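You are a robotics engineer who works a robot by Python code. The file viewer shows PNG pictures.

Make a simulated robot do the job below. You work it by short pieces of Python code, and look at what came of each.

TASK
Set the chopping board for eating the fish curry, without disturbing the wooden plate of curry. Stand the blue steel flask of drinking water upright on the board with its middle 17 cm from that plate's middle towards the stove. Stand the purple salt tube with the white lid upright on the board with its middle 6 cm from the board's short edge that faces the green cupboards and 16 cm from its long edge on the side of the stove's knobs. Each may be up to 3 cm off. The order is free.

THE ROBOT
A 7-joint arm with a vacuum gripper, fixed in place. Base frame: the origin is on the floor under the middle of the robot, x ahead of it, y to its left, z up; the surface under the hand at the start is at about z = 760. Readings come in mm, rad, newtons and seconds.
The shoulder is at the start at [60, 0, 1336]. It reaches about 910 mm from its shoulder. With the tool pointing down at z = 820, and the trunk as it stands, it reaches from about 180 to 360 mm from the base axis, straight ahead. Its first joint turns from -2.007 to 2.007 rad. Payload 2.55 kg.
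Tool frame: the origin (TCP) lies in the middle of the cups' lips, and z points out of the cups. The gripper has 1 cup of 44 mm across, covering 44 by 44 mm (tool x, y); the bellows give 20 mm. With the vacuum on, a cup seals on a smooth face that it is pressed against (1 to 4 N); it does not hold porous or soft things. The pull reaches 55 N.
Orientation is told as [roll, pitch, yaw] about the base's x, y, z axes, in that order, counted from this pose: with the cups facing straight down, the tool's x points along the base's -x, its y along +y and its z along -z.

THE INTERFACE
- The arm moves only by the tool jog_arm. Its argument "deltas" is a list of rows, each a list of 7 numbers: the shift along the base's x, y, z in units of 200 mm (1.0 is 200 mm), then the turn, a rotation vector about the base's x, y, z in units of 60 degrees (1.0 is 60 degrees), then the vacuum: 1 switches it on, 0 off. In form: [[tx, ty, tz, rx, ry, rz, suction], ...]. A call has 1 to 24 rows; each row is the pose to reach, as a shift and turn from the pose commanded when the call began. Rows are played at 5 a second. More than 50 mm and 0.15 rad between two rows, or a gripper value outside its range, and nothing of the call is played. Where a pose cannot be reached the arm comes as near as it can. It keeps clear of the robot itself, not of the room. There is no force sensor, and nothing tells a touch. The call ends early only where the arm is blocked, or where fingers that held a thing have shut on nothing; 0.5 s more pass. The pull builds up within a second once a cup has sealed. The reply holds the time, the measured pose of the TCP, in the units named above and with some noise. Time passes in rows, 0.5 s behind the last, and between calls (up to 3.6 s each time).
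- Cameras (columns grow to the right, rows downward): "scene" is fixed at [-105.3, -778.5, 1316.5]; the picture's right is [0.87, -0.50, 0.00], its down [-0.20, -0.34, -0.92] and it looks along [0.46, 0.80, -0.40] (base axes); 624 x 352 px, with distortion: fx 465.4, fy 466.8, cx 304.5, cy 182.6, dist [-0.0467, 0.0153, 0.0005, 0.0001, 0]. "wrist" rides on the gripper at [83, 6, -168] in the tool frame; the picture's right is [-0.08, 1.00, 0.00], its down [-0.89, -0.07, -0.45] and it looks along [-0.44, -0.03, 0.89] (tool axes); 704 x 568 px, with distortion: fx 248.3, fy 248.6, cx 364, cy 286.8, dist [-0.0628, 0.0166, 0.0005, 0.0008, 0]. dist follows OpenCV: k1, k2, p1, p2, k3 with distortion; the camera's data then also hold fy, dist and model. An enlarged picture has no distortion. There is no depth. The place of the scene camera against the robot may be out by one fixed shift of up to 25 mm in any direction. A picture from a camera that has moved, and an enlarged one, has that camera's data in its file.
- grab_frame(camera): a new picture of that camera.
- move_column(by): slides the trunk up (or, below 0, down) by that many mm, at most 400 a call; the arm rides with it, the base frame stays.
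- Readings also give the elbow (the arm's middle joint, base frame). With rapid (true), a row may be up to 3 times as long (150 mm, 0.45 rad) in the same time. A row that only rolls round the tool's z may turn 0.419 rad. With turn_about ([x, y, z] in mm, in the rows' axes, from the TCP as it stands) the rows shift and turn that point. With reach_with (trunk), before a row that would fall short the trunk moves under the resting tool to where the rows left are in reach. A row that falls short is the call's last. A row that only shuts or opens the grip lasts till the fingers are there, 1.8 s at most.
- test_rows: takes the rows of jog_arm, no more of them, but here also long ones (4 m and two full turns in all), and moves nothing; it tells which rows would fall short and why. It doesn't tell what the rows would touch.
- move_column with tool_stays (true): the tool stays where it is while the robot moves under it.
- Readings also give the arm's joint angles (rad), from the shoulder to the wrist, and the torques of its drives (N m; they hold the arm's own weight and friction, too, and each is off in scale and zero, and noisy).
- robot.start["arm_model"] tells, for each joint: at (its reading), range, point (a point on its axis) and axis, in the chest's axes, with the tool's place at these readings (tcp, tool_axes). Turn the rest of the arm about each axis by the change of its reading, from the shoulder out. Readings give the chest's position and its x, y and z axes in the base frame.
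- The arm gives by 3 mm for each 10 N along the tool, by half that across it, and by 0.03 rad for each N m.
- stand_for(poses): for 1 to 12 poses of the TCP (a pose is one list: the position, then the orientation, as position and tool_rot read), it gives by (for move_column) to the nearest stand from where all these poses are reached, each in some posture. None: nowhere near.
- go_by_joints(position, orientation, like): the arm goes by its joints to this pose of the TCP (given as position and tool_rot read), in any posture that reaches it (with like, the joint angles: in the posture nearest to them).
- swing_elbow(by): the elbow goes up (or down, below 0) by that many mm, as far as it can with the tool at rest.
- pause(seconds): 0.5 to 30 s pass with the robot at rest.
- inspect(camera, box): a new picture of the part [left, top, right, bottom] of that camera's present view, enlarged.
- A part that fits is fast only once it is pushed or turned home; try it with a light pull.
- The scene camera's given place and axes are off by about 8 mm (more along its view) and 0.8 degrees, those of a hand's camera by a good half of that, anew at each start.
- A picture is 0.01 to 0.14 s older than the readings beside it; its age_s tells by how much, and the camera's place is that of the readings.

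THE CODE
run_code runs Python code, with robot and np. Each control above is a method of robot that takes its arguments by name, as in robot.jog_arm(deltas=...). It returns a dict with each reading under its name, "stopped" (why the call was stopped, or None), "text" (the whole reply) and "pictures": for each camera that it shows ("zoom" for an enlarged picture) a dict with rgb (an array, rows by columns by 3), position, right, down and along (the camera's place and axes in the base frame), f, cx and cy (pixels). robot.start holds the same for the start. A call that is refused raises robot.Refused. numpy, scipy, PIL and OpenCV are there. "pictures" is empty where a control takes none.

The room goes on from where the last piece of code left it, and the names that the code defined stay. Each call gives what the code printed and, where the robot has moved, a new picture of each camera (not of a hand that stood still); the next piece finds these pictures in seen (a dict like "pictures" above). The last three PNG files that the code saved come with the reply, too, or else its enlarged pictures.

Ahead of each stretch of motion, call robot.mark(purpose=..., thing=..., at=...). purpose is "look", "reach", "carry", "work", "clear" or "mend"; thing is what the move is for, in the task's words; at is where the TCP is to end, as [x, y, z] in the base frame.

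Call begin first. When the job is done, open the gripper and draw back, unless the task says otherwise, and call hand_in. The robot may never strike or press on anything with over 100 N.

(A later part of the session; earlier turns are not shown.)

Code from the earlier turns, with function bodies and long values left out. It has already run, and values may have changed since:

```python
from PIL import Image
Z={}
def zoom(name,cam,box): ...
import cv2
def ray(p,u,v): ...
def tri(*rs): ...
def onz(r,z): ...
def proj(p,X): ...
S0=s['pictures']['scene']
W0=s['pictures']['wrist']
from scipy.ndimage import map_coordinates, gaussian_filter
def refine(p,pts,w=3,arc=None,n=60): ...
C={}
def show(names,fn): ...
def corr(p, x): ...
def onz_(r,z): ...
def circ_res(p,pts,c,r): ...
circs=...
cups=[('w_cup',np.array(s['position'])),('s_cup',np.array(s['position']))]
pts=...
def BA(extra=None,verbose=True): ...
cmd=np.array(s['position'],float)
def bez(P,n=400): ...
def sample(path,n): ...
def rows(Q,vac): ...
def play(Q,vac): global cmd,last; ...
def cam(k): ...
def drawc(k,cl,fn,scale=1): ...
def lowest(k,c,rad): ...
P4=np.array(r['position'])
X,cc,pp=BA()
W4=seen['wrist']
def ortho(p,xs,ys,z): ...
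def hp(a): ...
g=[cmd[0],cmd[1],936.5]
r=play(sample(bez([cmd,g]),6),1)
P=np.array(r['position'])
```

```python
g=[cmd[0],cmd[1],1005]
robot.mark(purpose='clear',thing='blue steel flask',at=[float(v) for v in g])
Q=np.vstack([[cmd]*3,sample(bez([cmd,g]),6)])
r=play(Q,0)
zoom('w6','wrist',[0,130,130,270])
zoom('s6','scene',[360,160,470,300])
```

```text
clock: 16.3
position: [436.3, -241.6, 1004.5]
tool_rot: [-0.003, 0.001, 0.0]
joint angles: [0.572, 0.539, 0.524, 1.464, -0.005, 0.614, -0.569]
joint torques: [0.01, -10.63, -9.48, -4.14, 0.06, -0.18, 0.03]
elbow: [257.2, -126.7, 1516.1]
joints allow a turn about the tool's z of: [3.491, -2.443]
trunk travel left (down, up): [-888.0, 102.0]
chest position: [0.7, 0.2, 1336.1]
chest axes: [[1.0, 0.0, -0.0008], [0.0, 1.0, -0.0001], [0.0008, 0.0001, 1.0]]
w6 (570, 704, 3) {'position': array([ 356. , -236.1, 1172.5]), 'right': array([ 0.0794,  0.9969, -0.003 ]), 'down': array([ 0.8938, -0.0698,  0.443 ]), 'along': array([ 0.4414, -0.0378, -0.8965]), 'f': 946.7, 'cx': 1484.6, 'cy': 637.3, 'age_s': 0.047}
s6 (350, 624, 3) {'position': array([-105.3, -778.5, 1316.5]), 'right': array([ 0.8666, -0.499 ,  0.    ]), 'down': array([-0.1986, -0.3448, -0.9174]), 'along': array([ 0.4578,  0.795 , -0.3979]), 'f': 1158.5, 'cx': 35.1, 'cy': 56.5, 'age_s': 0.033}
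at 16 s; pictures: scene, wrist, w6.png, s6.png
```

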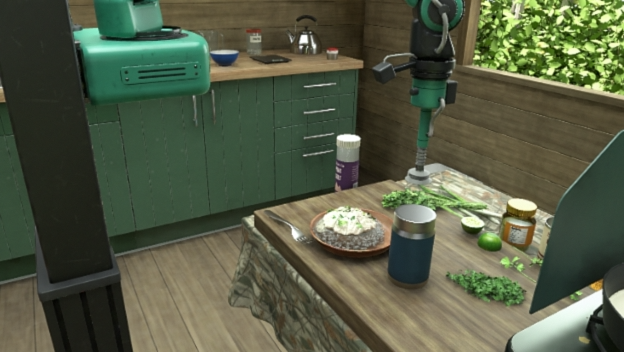

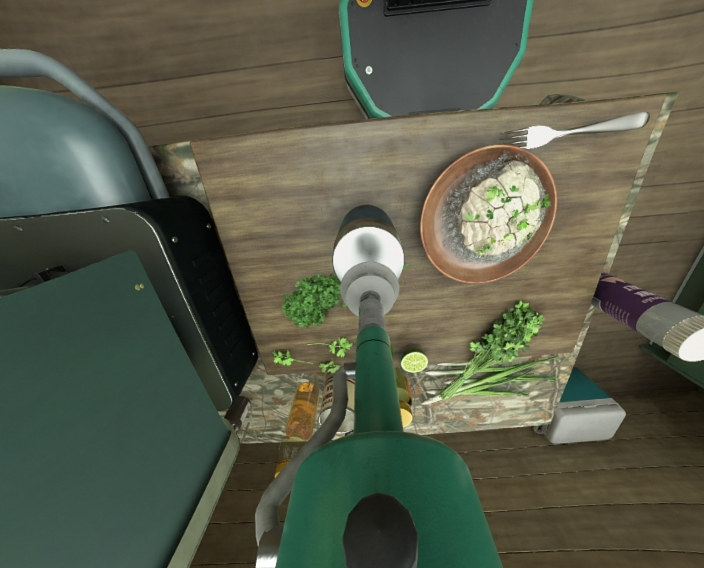

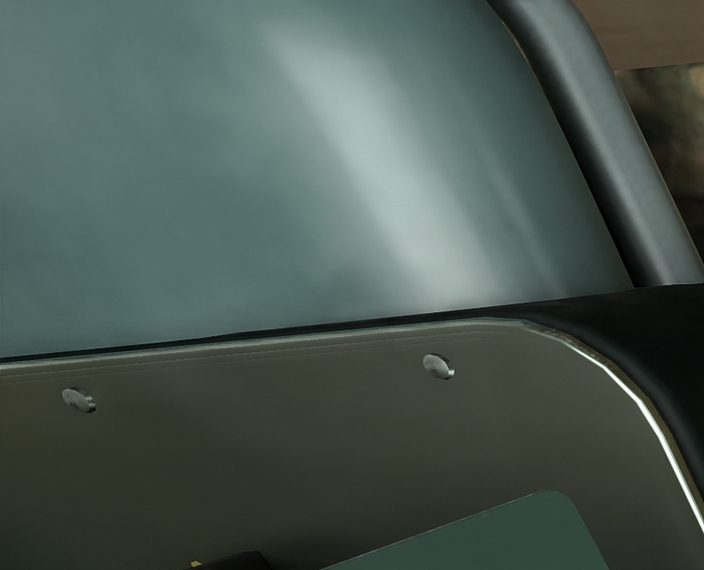

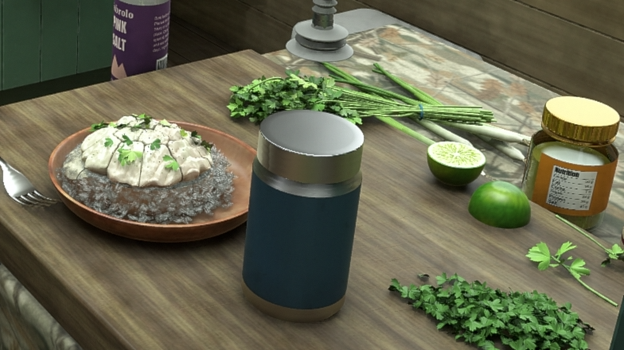

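```python
W6=seen['wrist']
T=cc['salt'];g=[T[0]-0.5,T[1]+0.5,962]
robot.mark(purpose='reach',thing='purple salt tube',at=[float(T[0]),float(T[1]),float(T[2])])
Q=sample(bez([cmd,[cmd[0]+25,cmd[1]+70,1030],[T[0]-10,T[1]-30,1030],g]),17)
t=robot.test_rows(deltas=rows(Q,0));print(t['text'])
if 'every row' in t['text']:
    r=play(Q,0)
    zoom('w7_salt','wrist',[290,190,450,360])
    zoom('s7_salt','scene',[320,105,380,165])
```

```text
every row is in reach
clock: 20.6
position: [591.6, 188.5, 962.0]
tool_rot: [-0.003, 0.001, 0.0]
joint angles: [-0.34, 1.049, 0.305, 0.916, -0.003, 0.871, 0.342]
joint torques: [0.04, -13.83, -10.5, -5.24, 0.08, -0.19, 0.03]
elbow: [341.7, 99.5, 1411.0]
joints allow a turn about the tool's z of: [2.618, -3.316]
trunk travel left (down, up): [-888.0, 102.0]
chest position: [2.4, 2.8, 1336.8]
chest axes: [[1.0, 0.0, -0.0016], [0.0, 1.0, -0.0019], [0.0016, 0.0019, 1.0]]
w7_salt (570, 704, 3) {'position': array([ 510. ,  195.2, 1131.2]), 'right': array([ 0.0799,  0.9968, -0.0046]), 'down': array([ 0.8927, -0.0694,  0.4452]), 'along': array([ 0.4434, -0.0397, -0.8954]), 'f': 820.8, 'cx': 331.9, 'cy': 324.9, 'age_s': 0.05}
s7_salt (350, 624, 3) {'position': array([-105.3, -778.5, 1316.5]), 'right': array([ 0.8666, -0.499 ,  0.    ]), 'down': array([-0.1986, -0.3448, -0.9174]), 'along': array([ 0.4578,  0.795 , -0.3979]), 'f': 2712.6, 'cx': 46.1, 'cy': 452.2, 'age_s': 0.036}
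at 21 s; pictures: scene, wrist, w7_salt.png, s7_salt.png
```

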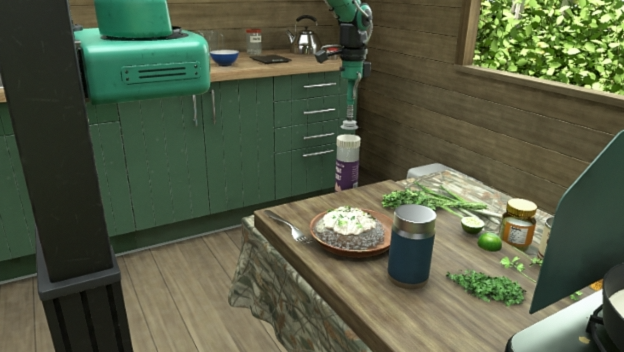

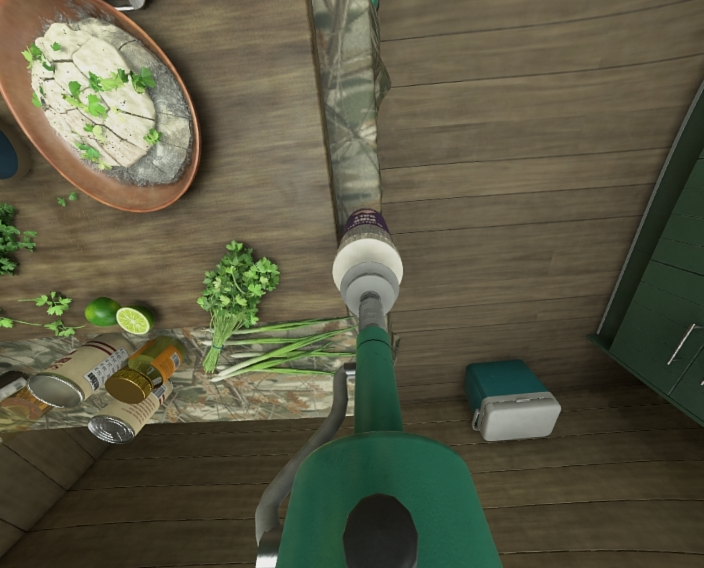

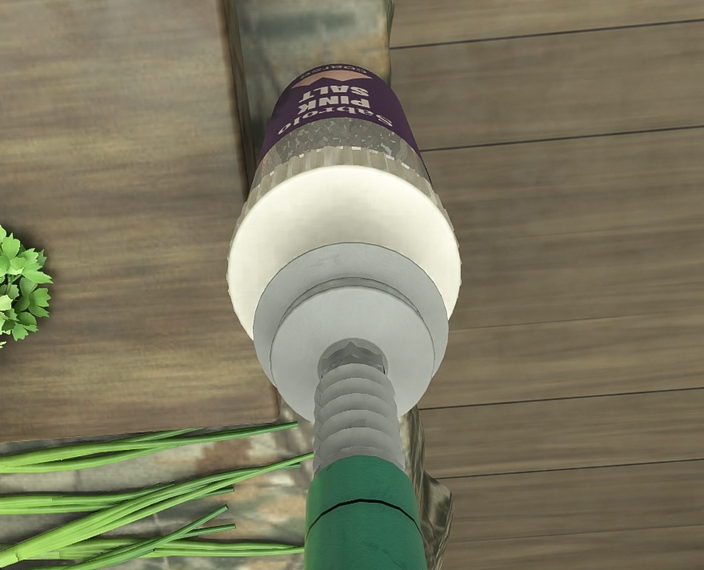

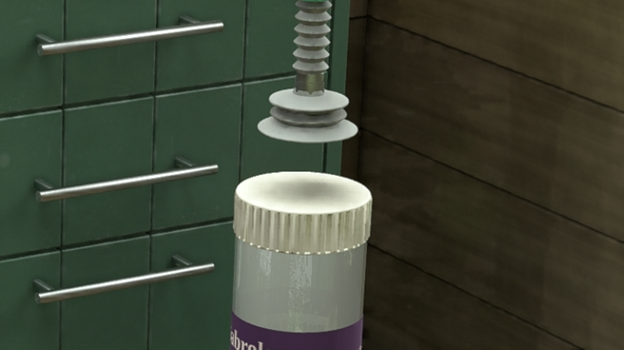

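```python
P7=np.array(r['position'])
C['w7_salt']=refine(Z['w7_salt'],[(229,275),(238,229),(265,193),(300,173),(345,165),(395,176),(438,211),(458,265),(452,305),(238,315)],w=2,arc=lambda q:np.hypot(q[0]-350,q[1]-333)>108)
C['s7_cup']=np.array([(257,126),(266,119),(268,135),(307,143),(345,139),(358,130),(349,121)],float)
C['s7_salt']=np.array([(236,190),(255,177),(303,171),(350,179),(371,195),(350,209),(303,213),(255,206)],float)
Z['s7_cup']=Z['s7_salt'];cups.append(('s7_cup',P7));circs['salt'][1].extend(['w7_salt','s7_salt'])
X,cc,pp=BA()
for k in ['w7_salt','w_cup']:
    ck='w7_salt' if k=='w7_salt' else None
print('cup by scene',onz(ray(cam('s7_salt'),307.5,128),P7[2]),proj(cam('s7_salt'),P7),proj(cam('s7_salt'),cc['salt'][:3]))
print('cup by wrist',proj(cam('w7_salt'),P7), proj(cam('w3'),[349.0,196.8,976.9]))
W7=corr(seen['wrist'],X[6:12])
print('board edge',[onz(ray(W7,u,v),803) for u,v in [(309,5),(320,110),(331,205)]],'table edge',onz(ray(W7,381,200),758))
print('bunch',[onz(ray(W7,u,v),815) for u,v in [(236,241),(266,257),(279,275)]])
```

```text
{'pri': 3.1, 'flaskw_flask': 1.3, 'flasks_flask': 1.1, 'flaskw1_flask': 0.9, 'flasks1_flask': 1.5, 'saltw_salt': 1.7, 'salts_salt': 1.1, 'saltw7_salt': 1.1, 'salts7_salt': 1.3, 'platew_plate': 3.3, 'plates_plate': 2.0, 'platew1_plate': 1.8, 'platew4_plate': 2.6, 'w_cup': 2.1, 's_cup': 3.2, 's1_cup': 1.5, 's4_cup': 3.0, 's7_cup': 1.3, 'cnw_flask': 1.4, 'cns_flask': 0.5, 'cnw1_flask': 1.6, 'cfw_salt': 0.7, 'cfs_salt': 0.7, 'l1w_plate': 0.2, 'l1s_plate': 0.4, 'l2w_plate': 0.2, 'l2s_stove': 0.3, 'l2w1_plate': 0.5, 'limew_stove': 0.6, 'limes_stove': 1.4, 'limew1_all': 0.6, 'tcw_flask': 0.3, 'tcs_flask': 0.6, 'tinew_plate': 1.5, 'tinew1_plate': 0.5, 'tinew4_plate': 0.6, 'tine2w_plate': 1.0, 'tine2w1_plate': 0.3, 'tine2w4_plate':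 0.5, 'curryw_plate': 1.5, 'curryw1_plate': 0.5, 'curryw4_plate': 0.9, 'clw_stove': 0.2, 'clw4': 0.2, 'flat': 1.5}
scene [11.3187  1.474   4.5949 -0.     -0.005  -0.0152] wrist [-4.1001 -3.6273 -2.268   0.0043  0.0011  0.0106]
flask [349.6 198.7 895.9  35.4] [0.3 0.3 0.5 0.1]
salt [589.7 187.4 932.7  30.5] [0.4 0.3 0.5 0.2]
plate [432.5 -73.3 829.9  94.9] [0.4 0.4 0.6 0.2]
cn [295.5 149.9 802. ] [0.6 0.6 0.9]
cf [714.6 148.9 801.9] [1.8 1.4 1.3]
l1 [ 500.1 -186.2  804.9] [1.  0.9 1.1]
l2 [ 505.5 -205.8  806. ] [0.8 0.8 0.9]
lime [ 680.2 -176.   828.9] [1.2 0.8 1.1]
tc [288.5 211.7 755.9] [0.8 1.5 1.9]
tine [324.4 -63.6 815.9] [0.5 0.5 0.9]
tine2 [330.8 -63.3 816.1] [0.5 0.5 0.8]
curry [408.2 -73.4 862.2] [0.5 0.5 0.8]
cl [ 294.8 -469.8  800.3] [0.8 2.8 3.7]
cup by scene [591.  188.4 962. ] [308.66222335 127.75576669] [303.261106   191.08653037]
cup by wrist [351.49539673 335.14281625] [350.35163471 335.4430264 ]
board edge [array([354.1, 150.7, 803. ]), array([442.7, 147.8, 803. ]), array([546.7, 145.7, 803. ])] table edge [552.  212.2 758. ]
bunch [array([578. ,  14.9, 815. ]), array([603.9,  49.6, 815. ]), array([631.6,  61.1, 815. ])]
at 21 s; pictures: none, as the robot has not moved
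```

```python
g=[589.0,189.3,930.0]
robot.mark(purpose='reach',thing='purple salt tube',at=g)
Q=sample(bez([cmd,[g[0],g[1],950],[g[0],g[1],942],g]),6)
Q=np.vstack([Q,Q[-1:]])
r=play(Q,[0,0,0,0,1,1,1])
zoom('s8_salt','scene',[320,105,380,165])
zoom('w8_salt','wrist',[290,190,450,360])
```

```text
clock: 22.4
position: [587.3, 186.3, 932.9]
tool_rot: [-0.002, -0.001, 0.0]
joint angles: [-0.337, 1.127, 0.304, 0.871, -0.002, 0.841, 0.339]
joint torques: [-0.84, 4.68, 6.8, 6.94, 0.56, -0.27, 0.03]
elbow: [347.5, 97.5, 1390.5]
joints allow a turn about the tool's z of: [2.618, -3.316]
trunk travel left (down, up): [-888.0, 102.0]
chest position: [-2.5, 0.7, 1336.5]
chest axes: [[1.0, 0.0, 0.0017], [0.0, 1.0, -0.0006], [-0.0017, 0.0006, 1.0]]
s8_salt (350, 624, 3) {'position': array([-105.3, -778.5, 1316.5]), 'right': array([ 0.8666, -0.499 ,  0.    ]), 'down': array([-0.1986, -0.3448, -0.9174]), 'along': array([ 0.4578,  0.795 , -0.3979]), 'f': 2712.6, 'cx': 46.1, 'cy': 452.2, 'age_s': 0.025}
w8_salt (570, 704, 3) {'position': array([ 505. ,  191.9, 1101. ]), 'right': array([ 0.0791,  0.9969, -0.0029]), 'down': array([ 0.8933, -0.0696,  0.4441]), 'along': array([ 0.4424, -0.0377, -0.8961]), 'f': 820.8, 'cx': 331.9, 'cy': 324.9, 'age_s': 0.039}
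at 22 s; pictures: scene, wrist, s8_salt.png, w8_salt.png
```

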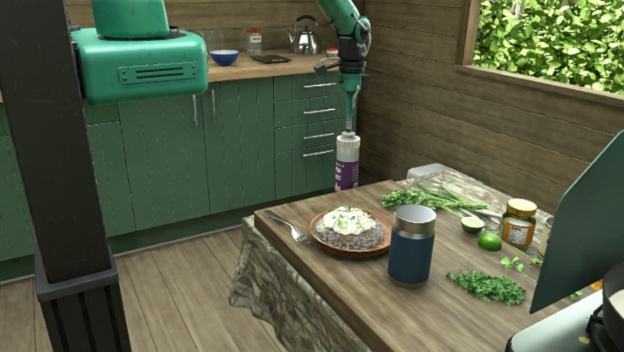

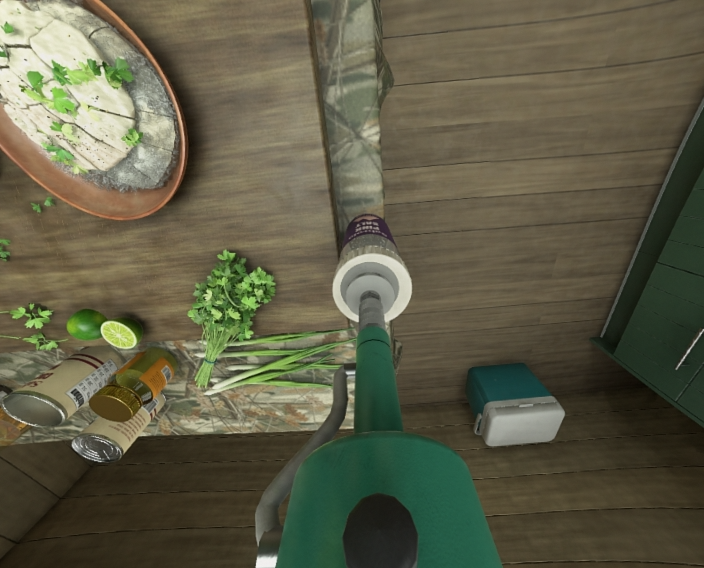

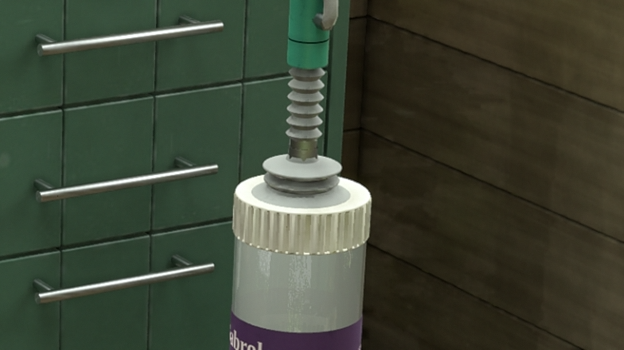

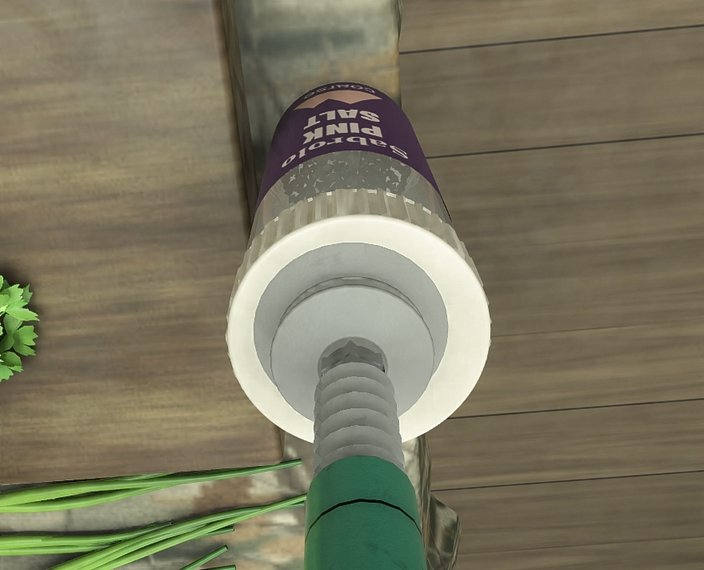

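```python
GS=np.array([295+160,150-60.])
robot.mark(purpose='carry',thing='purple salt tube',at=[float(GS[0]),float(GS[1]),977])
r=play(sample(bez([cmd,[cmd[0],cmd[1]+1,1005]]),7),1)
zoom('s9','scene',[300,80,400,200])
```

```text
clock: 24.2
position: [586.2, 186.3, 1004.8]
tool_rot: [-0.003, 0.003, 0.0]
joint angles: [-0.339, 0.956, 0.3, 0.967, -0.002, 0.923, 0.34]
joint torques: [-1.25, 3.75, 5.71, 6.31, 0.48, -0.1, 0.08]
elbow: [331.1, 95.4, 1439.1]
joints allow a turn about the tool's z of: [2.618, -3.316]
trunk travel left (down, up): [-888.0, 102.0]
chest position: [-2.1, 0.8, 1336.4]
chest axes: [[1.0, 0.0, 0.0014], [0.0, 1.0, -0.0007], [-0.0014, 0.0007, 1.0]]
s9 (350, 624, 3) {'position': array([-105.3, -778.5, 1316.5]), 'right': array([ 0.8666, -0.499 ,  0.    ]), 'down': array([-0.1986, -0.3448, -0.9174]), 'along': array([ 0.4578,  0.795 , -0.3979]), 'f': 1357.3, 'cx': 178.7, 'cy': 299.5, 'age_s': 0.044}
at 24 s; pictures: scene, wrist, s9.png
```

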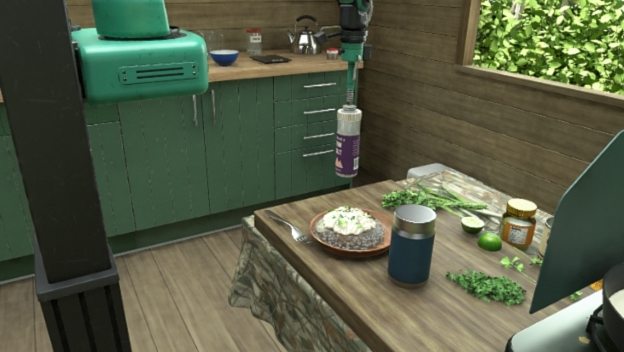

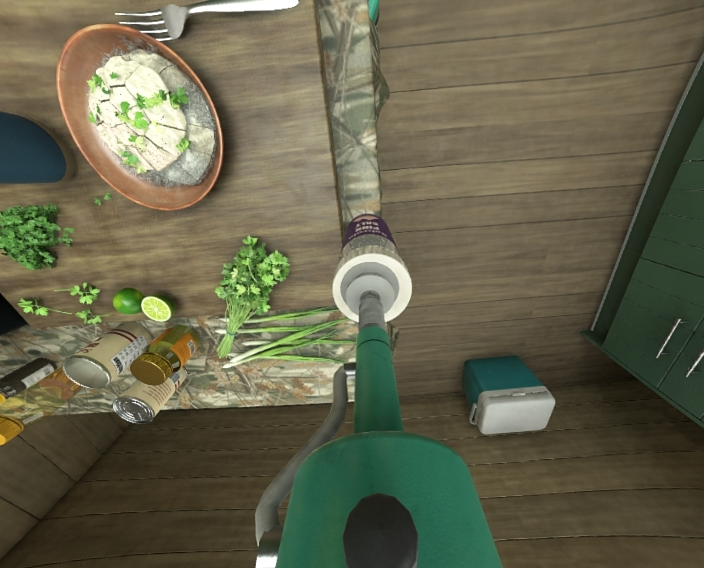

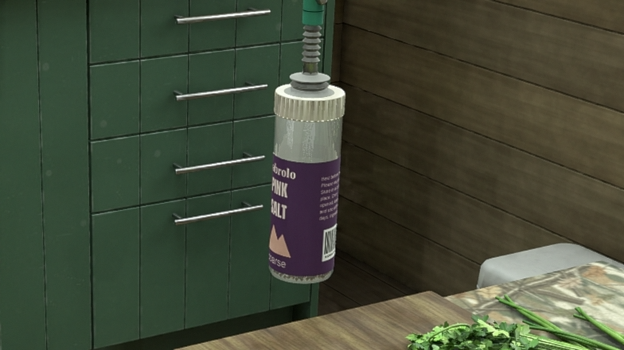

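```python
g=np.array([455.,90.5,974.5])
robot.mark(purpose='carry',thing='purple salt tube',at=g.tolist())
path=bez([cmd,[555,170,1017],[g[0]+10,g[1]+8,1020],[g[0],g[1],1018],[g[0],g[1],1005],[g[0],g[1],995],g])
L=np.r_[0,np.cumsum(np.linalg.norm(np.diff(path,axis=0),axis=1))]
st=np.array([6,15,23,28,28,25,20,15,11,8,6,4,2.5,1.5]);u=np.cumsum(st)/st.sum()*L[-1]
Q=np.stack([np.interp(u,L,path[:,i]) for i in range(3)],1);print(Q.round(1))
t=robot.test_rows(deltas=rows(Q,1));print(t['text'])
if 'every row' in t['text']:
    r=play(Q,1)
    zoom('s10','scene',[270,110,370,225])
    zoom('s10f','scene',[295,180,350,220])
```

```text
[[ 584.   187.2 1006.6]
 [ 571.5  178.7 1009.4]
 [ 552.5  165.1 1012.3]
 [ 529.6  148.1 1014.6]
 [ 506.8  130.8 1015.7]
 [ 486.5  115.2 1015.3]
 [ 470.5  102.7 1012.8]
 [ 459.6   94.1 1006.8]
 [ 455.6   91.   997. ]
 [ 455.1   90.5  988.8]
 [ 455.    90.5  982.7]
 [ 455.    90.5  978.6]
 [ 455.    90.5  976. ]
 [ 455.    90.5  974.5]]
every row is in reach
clock: 27.2
position: [451.7, 87.7, 978.0]
tool_rot: [-0.003, 0.001, 0.0]
joint angles: [-0.218, 0.483, 0.613, 1.574, -0.003, 0.476, 0.222]
joint torques: [-1.39, 3.3, 5.21, 5.17, 0.29, -0.45, 0.13]
elbow: [284.0, 52.7, 1517.9]
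joints allow a turn about the tool's z of: [2.793, -3.142]
trunk travel left (down, up): [-888.0, 102.0]
chest position: [-2.7, 0.7, 1336.5]
chest axes: [[1.0, 0.0, 0.0019], [0.0, 1.0, -0.0006], [-0.0019, 0.0006, 1.0]]
s10 (350, 624, 3) {'position': array([-105.3, -778.5, 1316.5]), 'right': array([ 0.8666, -0.499 ,  0.    ]), 'down': array([-0.1986, -0.3448, -0.9174]), 'along': array([ 0.4578,  0.795 , -0.3979]), 'f': 1418.9, 'cx': 264.5, 'cy': 221.1, 'age_s': 0.023}
s10f (350, 624, 3) {'position': array([-105.3, -778.5, 1316.5]), 'right': array([ 0.8666, -0.499 ,  0.    ]), 'down': array([-0.1986, -0.3448, -0.9174]), 'along': array([ 0.4578,  0.795 , -0.3979]), 'f': 4092.3, 'cx': 153.4, 'cy': 22.4, 'age_s': 0.023}
at 27 s; pictures: scene, wrist, s10.png, s10f.png
```

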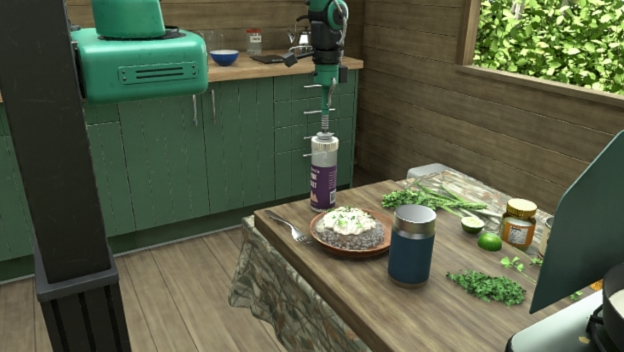

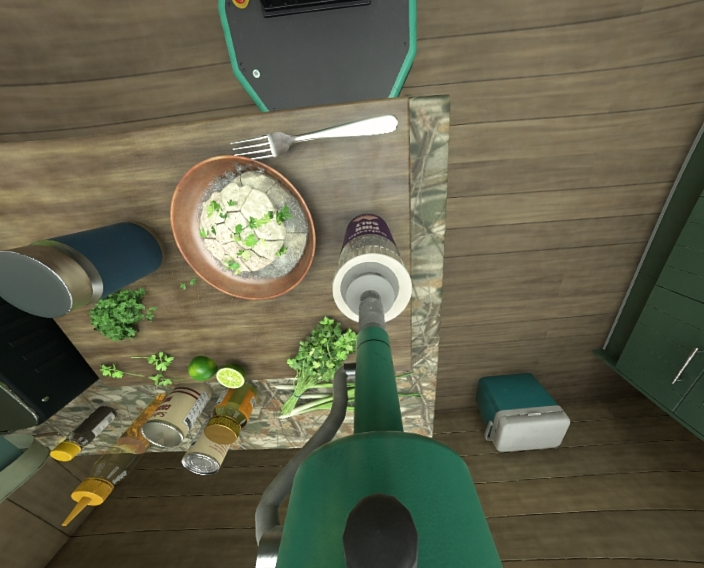

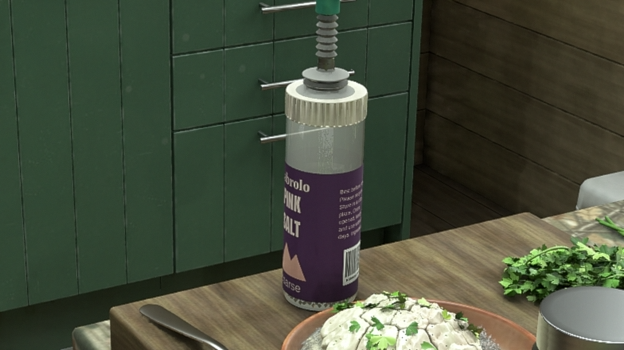

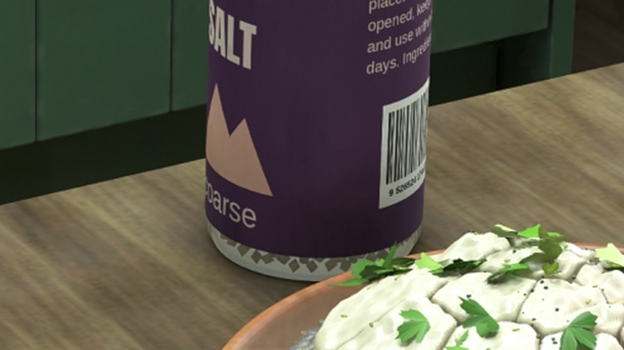

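```python
g=[cmd[0],cmd[1],1095]
robot.mark(purpose='clear',thing='purple salt tube',at=[float(v) for v in g])
Q=np.vstack([[cmd]*3,sample(bez([cmd,g]),8)])
r=play(Q,0)
zoom('s11','scene',[240,120,480,300])
zoom('w11','wrist',[50,90,450,350])
```

```text
clock: 30.4
position: [454.2, 88.8, 1094.9]
tool_rot: [-0.003, 0.001, 0.0]
joint angles: [-0.222, 0.232, 0.501, 1.682, -0.003, 0.728, 0.225]
joint torques: [-0.36, -8.22, -9.66, -5.55, 0.04, -0.07, 0.07]
elbow: [223.5, 38.0, 1581.5]
joints allow a turn about the tool's z of: [2.793, -3.142]
trunk travel left (down, up): [-888.0, 102.0]
chest position: [1.9, 1.7, 1336.0]
chest axes: [[1.0, 0.0, -0.0008], [0.0, 1.0, -0.0014], [0.0008, 0.0014, 1.0]]
s11 (350, 624, 3) {'position': array([-105.3, -778.5, 1316.5]), 'right': array([ 0.8666, -0.499 ,  0.    ]), 'down': array([-0.1986, -0.3448, -0.9174]), 'along': array([ 0.4578,  0.795 , -0.3979]), 'f': 900.8, 'cx': 203.2, 'cy': 121.7, 'age_s': 0.016}
w11 (570, 704, 3) {'position': array([ 372.4,   96.2, 1263.7]), 'right': array([ 0.0802,  0.9968, -0.0038]), 'down': array([ 0.894 , -0.0703,  0.4426]), 'along': array([ 0.4409, -0.0389, -0.8967]), 'f': 411.7, 'cx': 555.6, 'cy': 402.1, 'age_s': 0.03}
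at 30 s; pictures: scene, wrist, s11.png, w11.png
```

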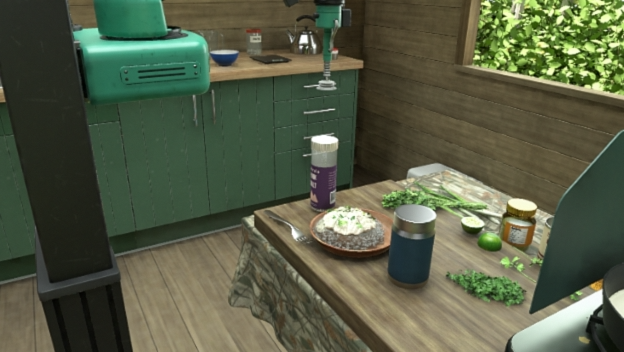

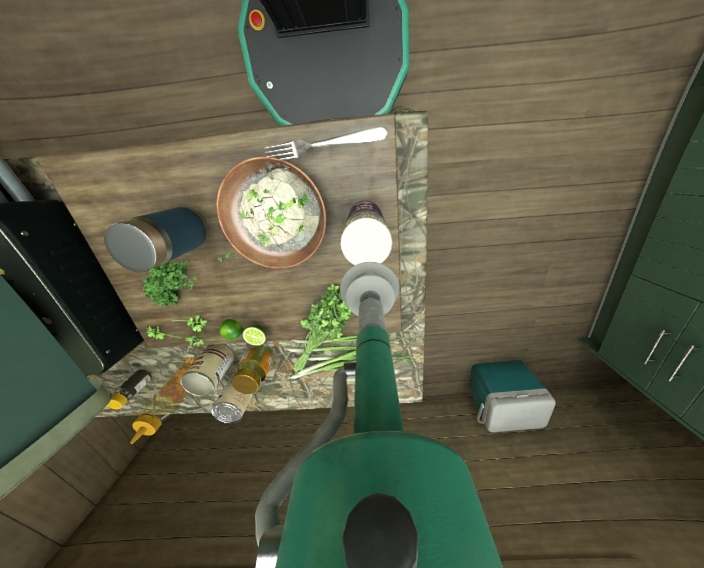

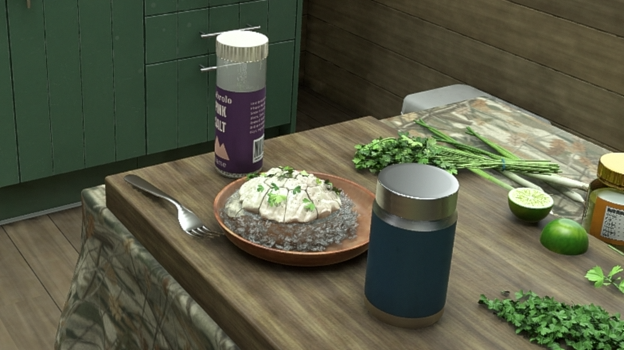

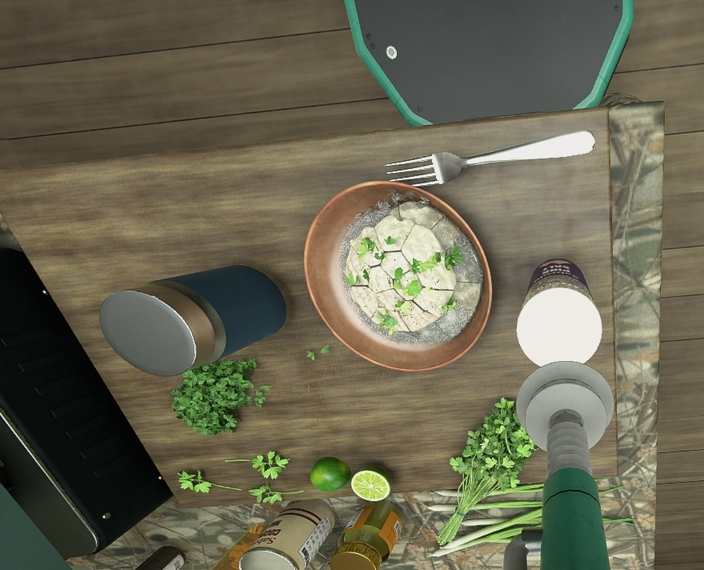

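```python
f_,e=tri(ray(cam('w11'),148,333),ray(cam('s11'),418,181));print('flask',f_,e)
t_,e=tri(ray(cam('w11'),559,328),ray(cam('s11'),242,38));print('salt',t_,e)
p_=onz(ray(cam('w11'),398,275),830);print('plate',p_,'flask-plate',f_[:2]-p_[:2],np.linalg.norm(f_[:2]-p_[:2]))
e1=onz(ray(cam('w11'),613,290),803);e2=onz(ray(cam('w11'),550,113),803)
print('short edge',e1[1]-t_[1],'long edge',t_[0]-e2[0])
```

```text
flask [ 434.9 -244.   940.9] [1.4, 1.4]
salt [450.2  87.5 978.1] [1.5, 1.5]
plate [421.  -72.8 830. ] flask-plate [  13.9 -171.2] 171.7633546481903
short edge 60.900000000000006 long edge 155.89999999999998
at 30 s; pictures: none, as the robot has not moved
```

```python
a=S0['rgb'].astype(float);b=robot.grab_frame(camera='scene')['pictures']['scene']['rgb'].astype(float)
d=np.clip(np.abs(a-b).max(2)*3,0,255).astype(np.uint8)
Image.fromarray(d).resize((1248,704)).save('diff.png')
```

```text
at 30 s; pictures: diff.png
```

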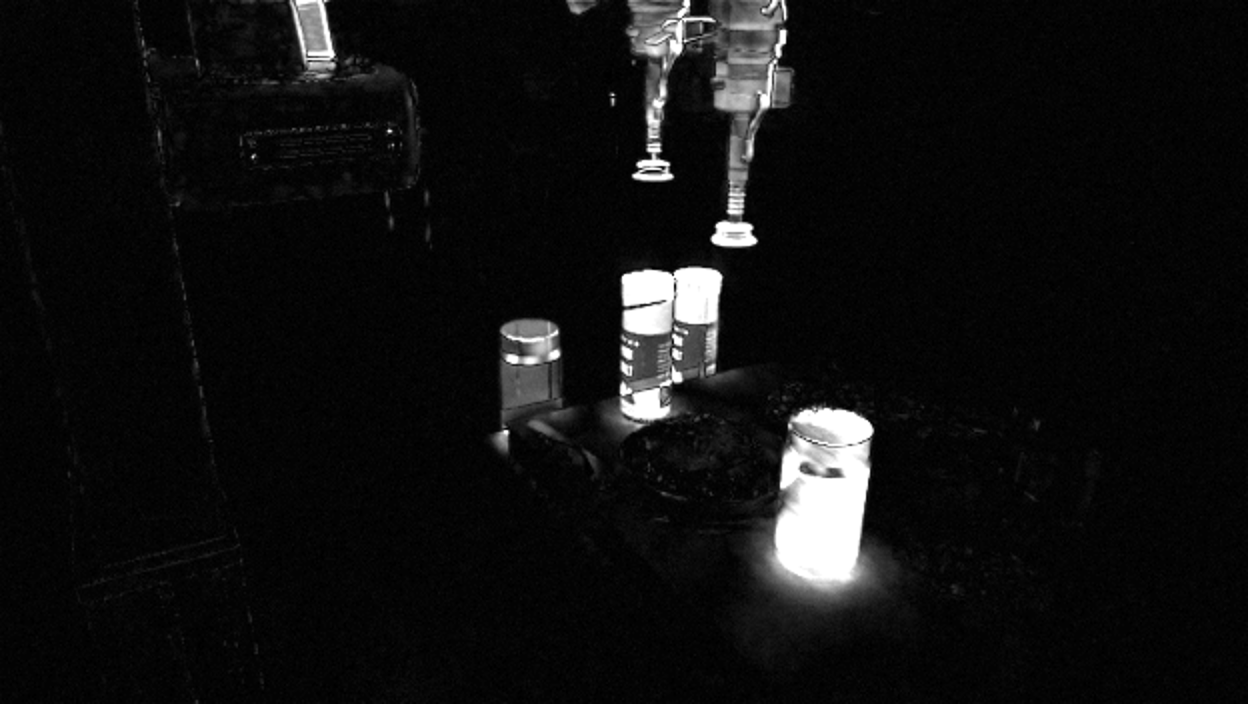

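Request:
hand_in()

```text
Handed in.
```

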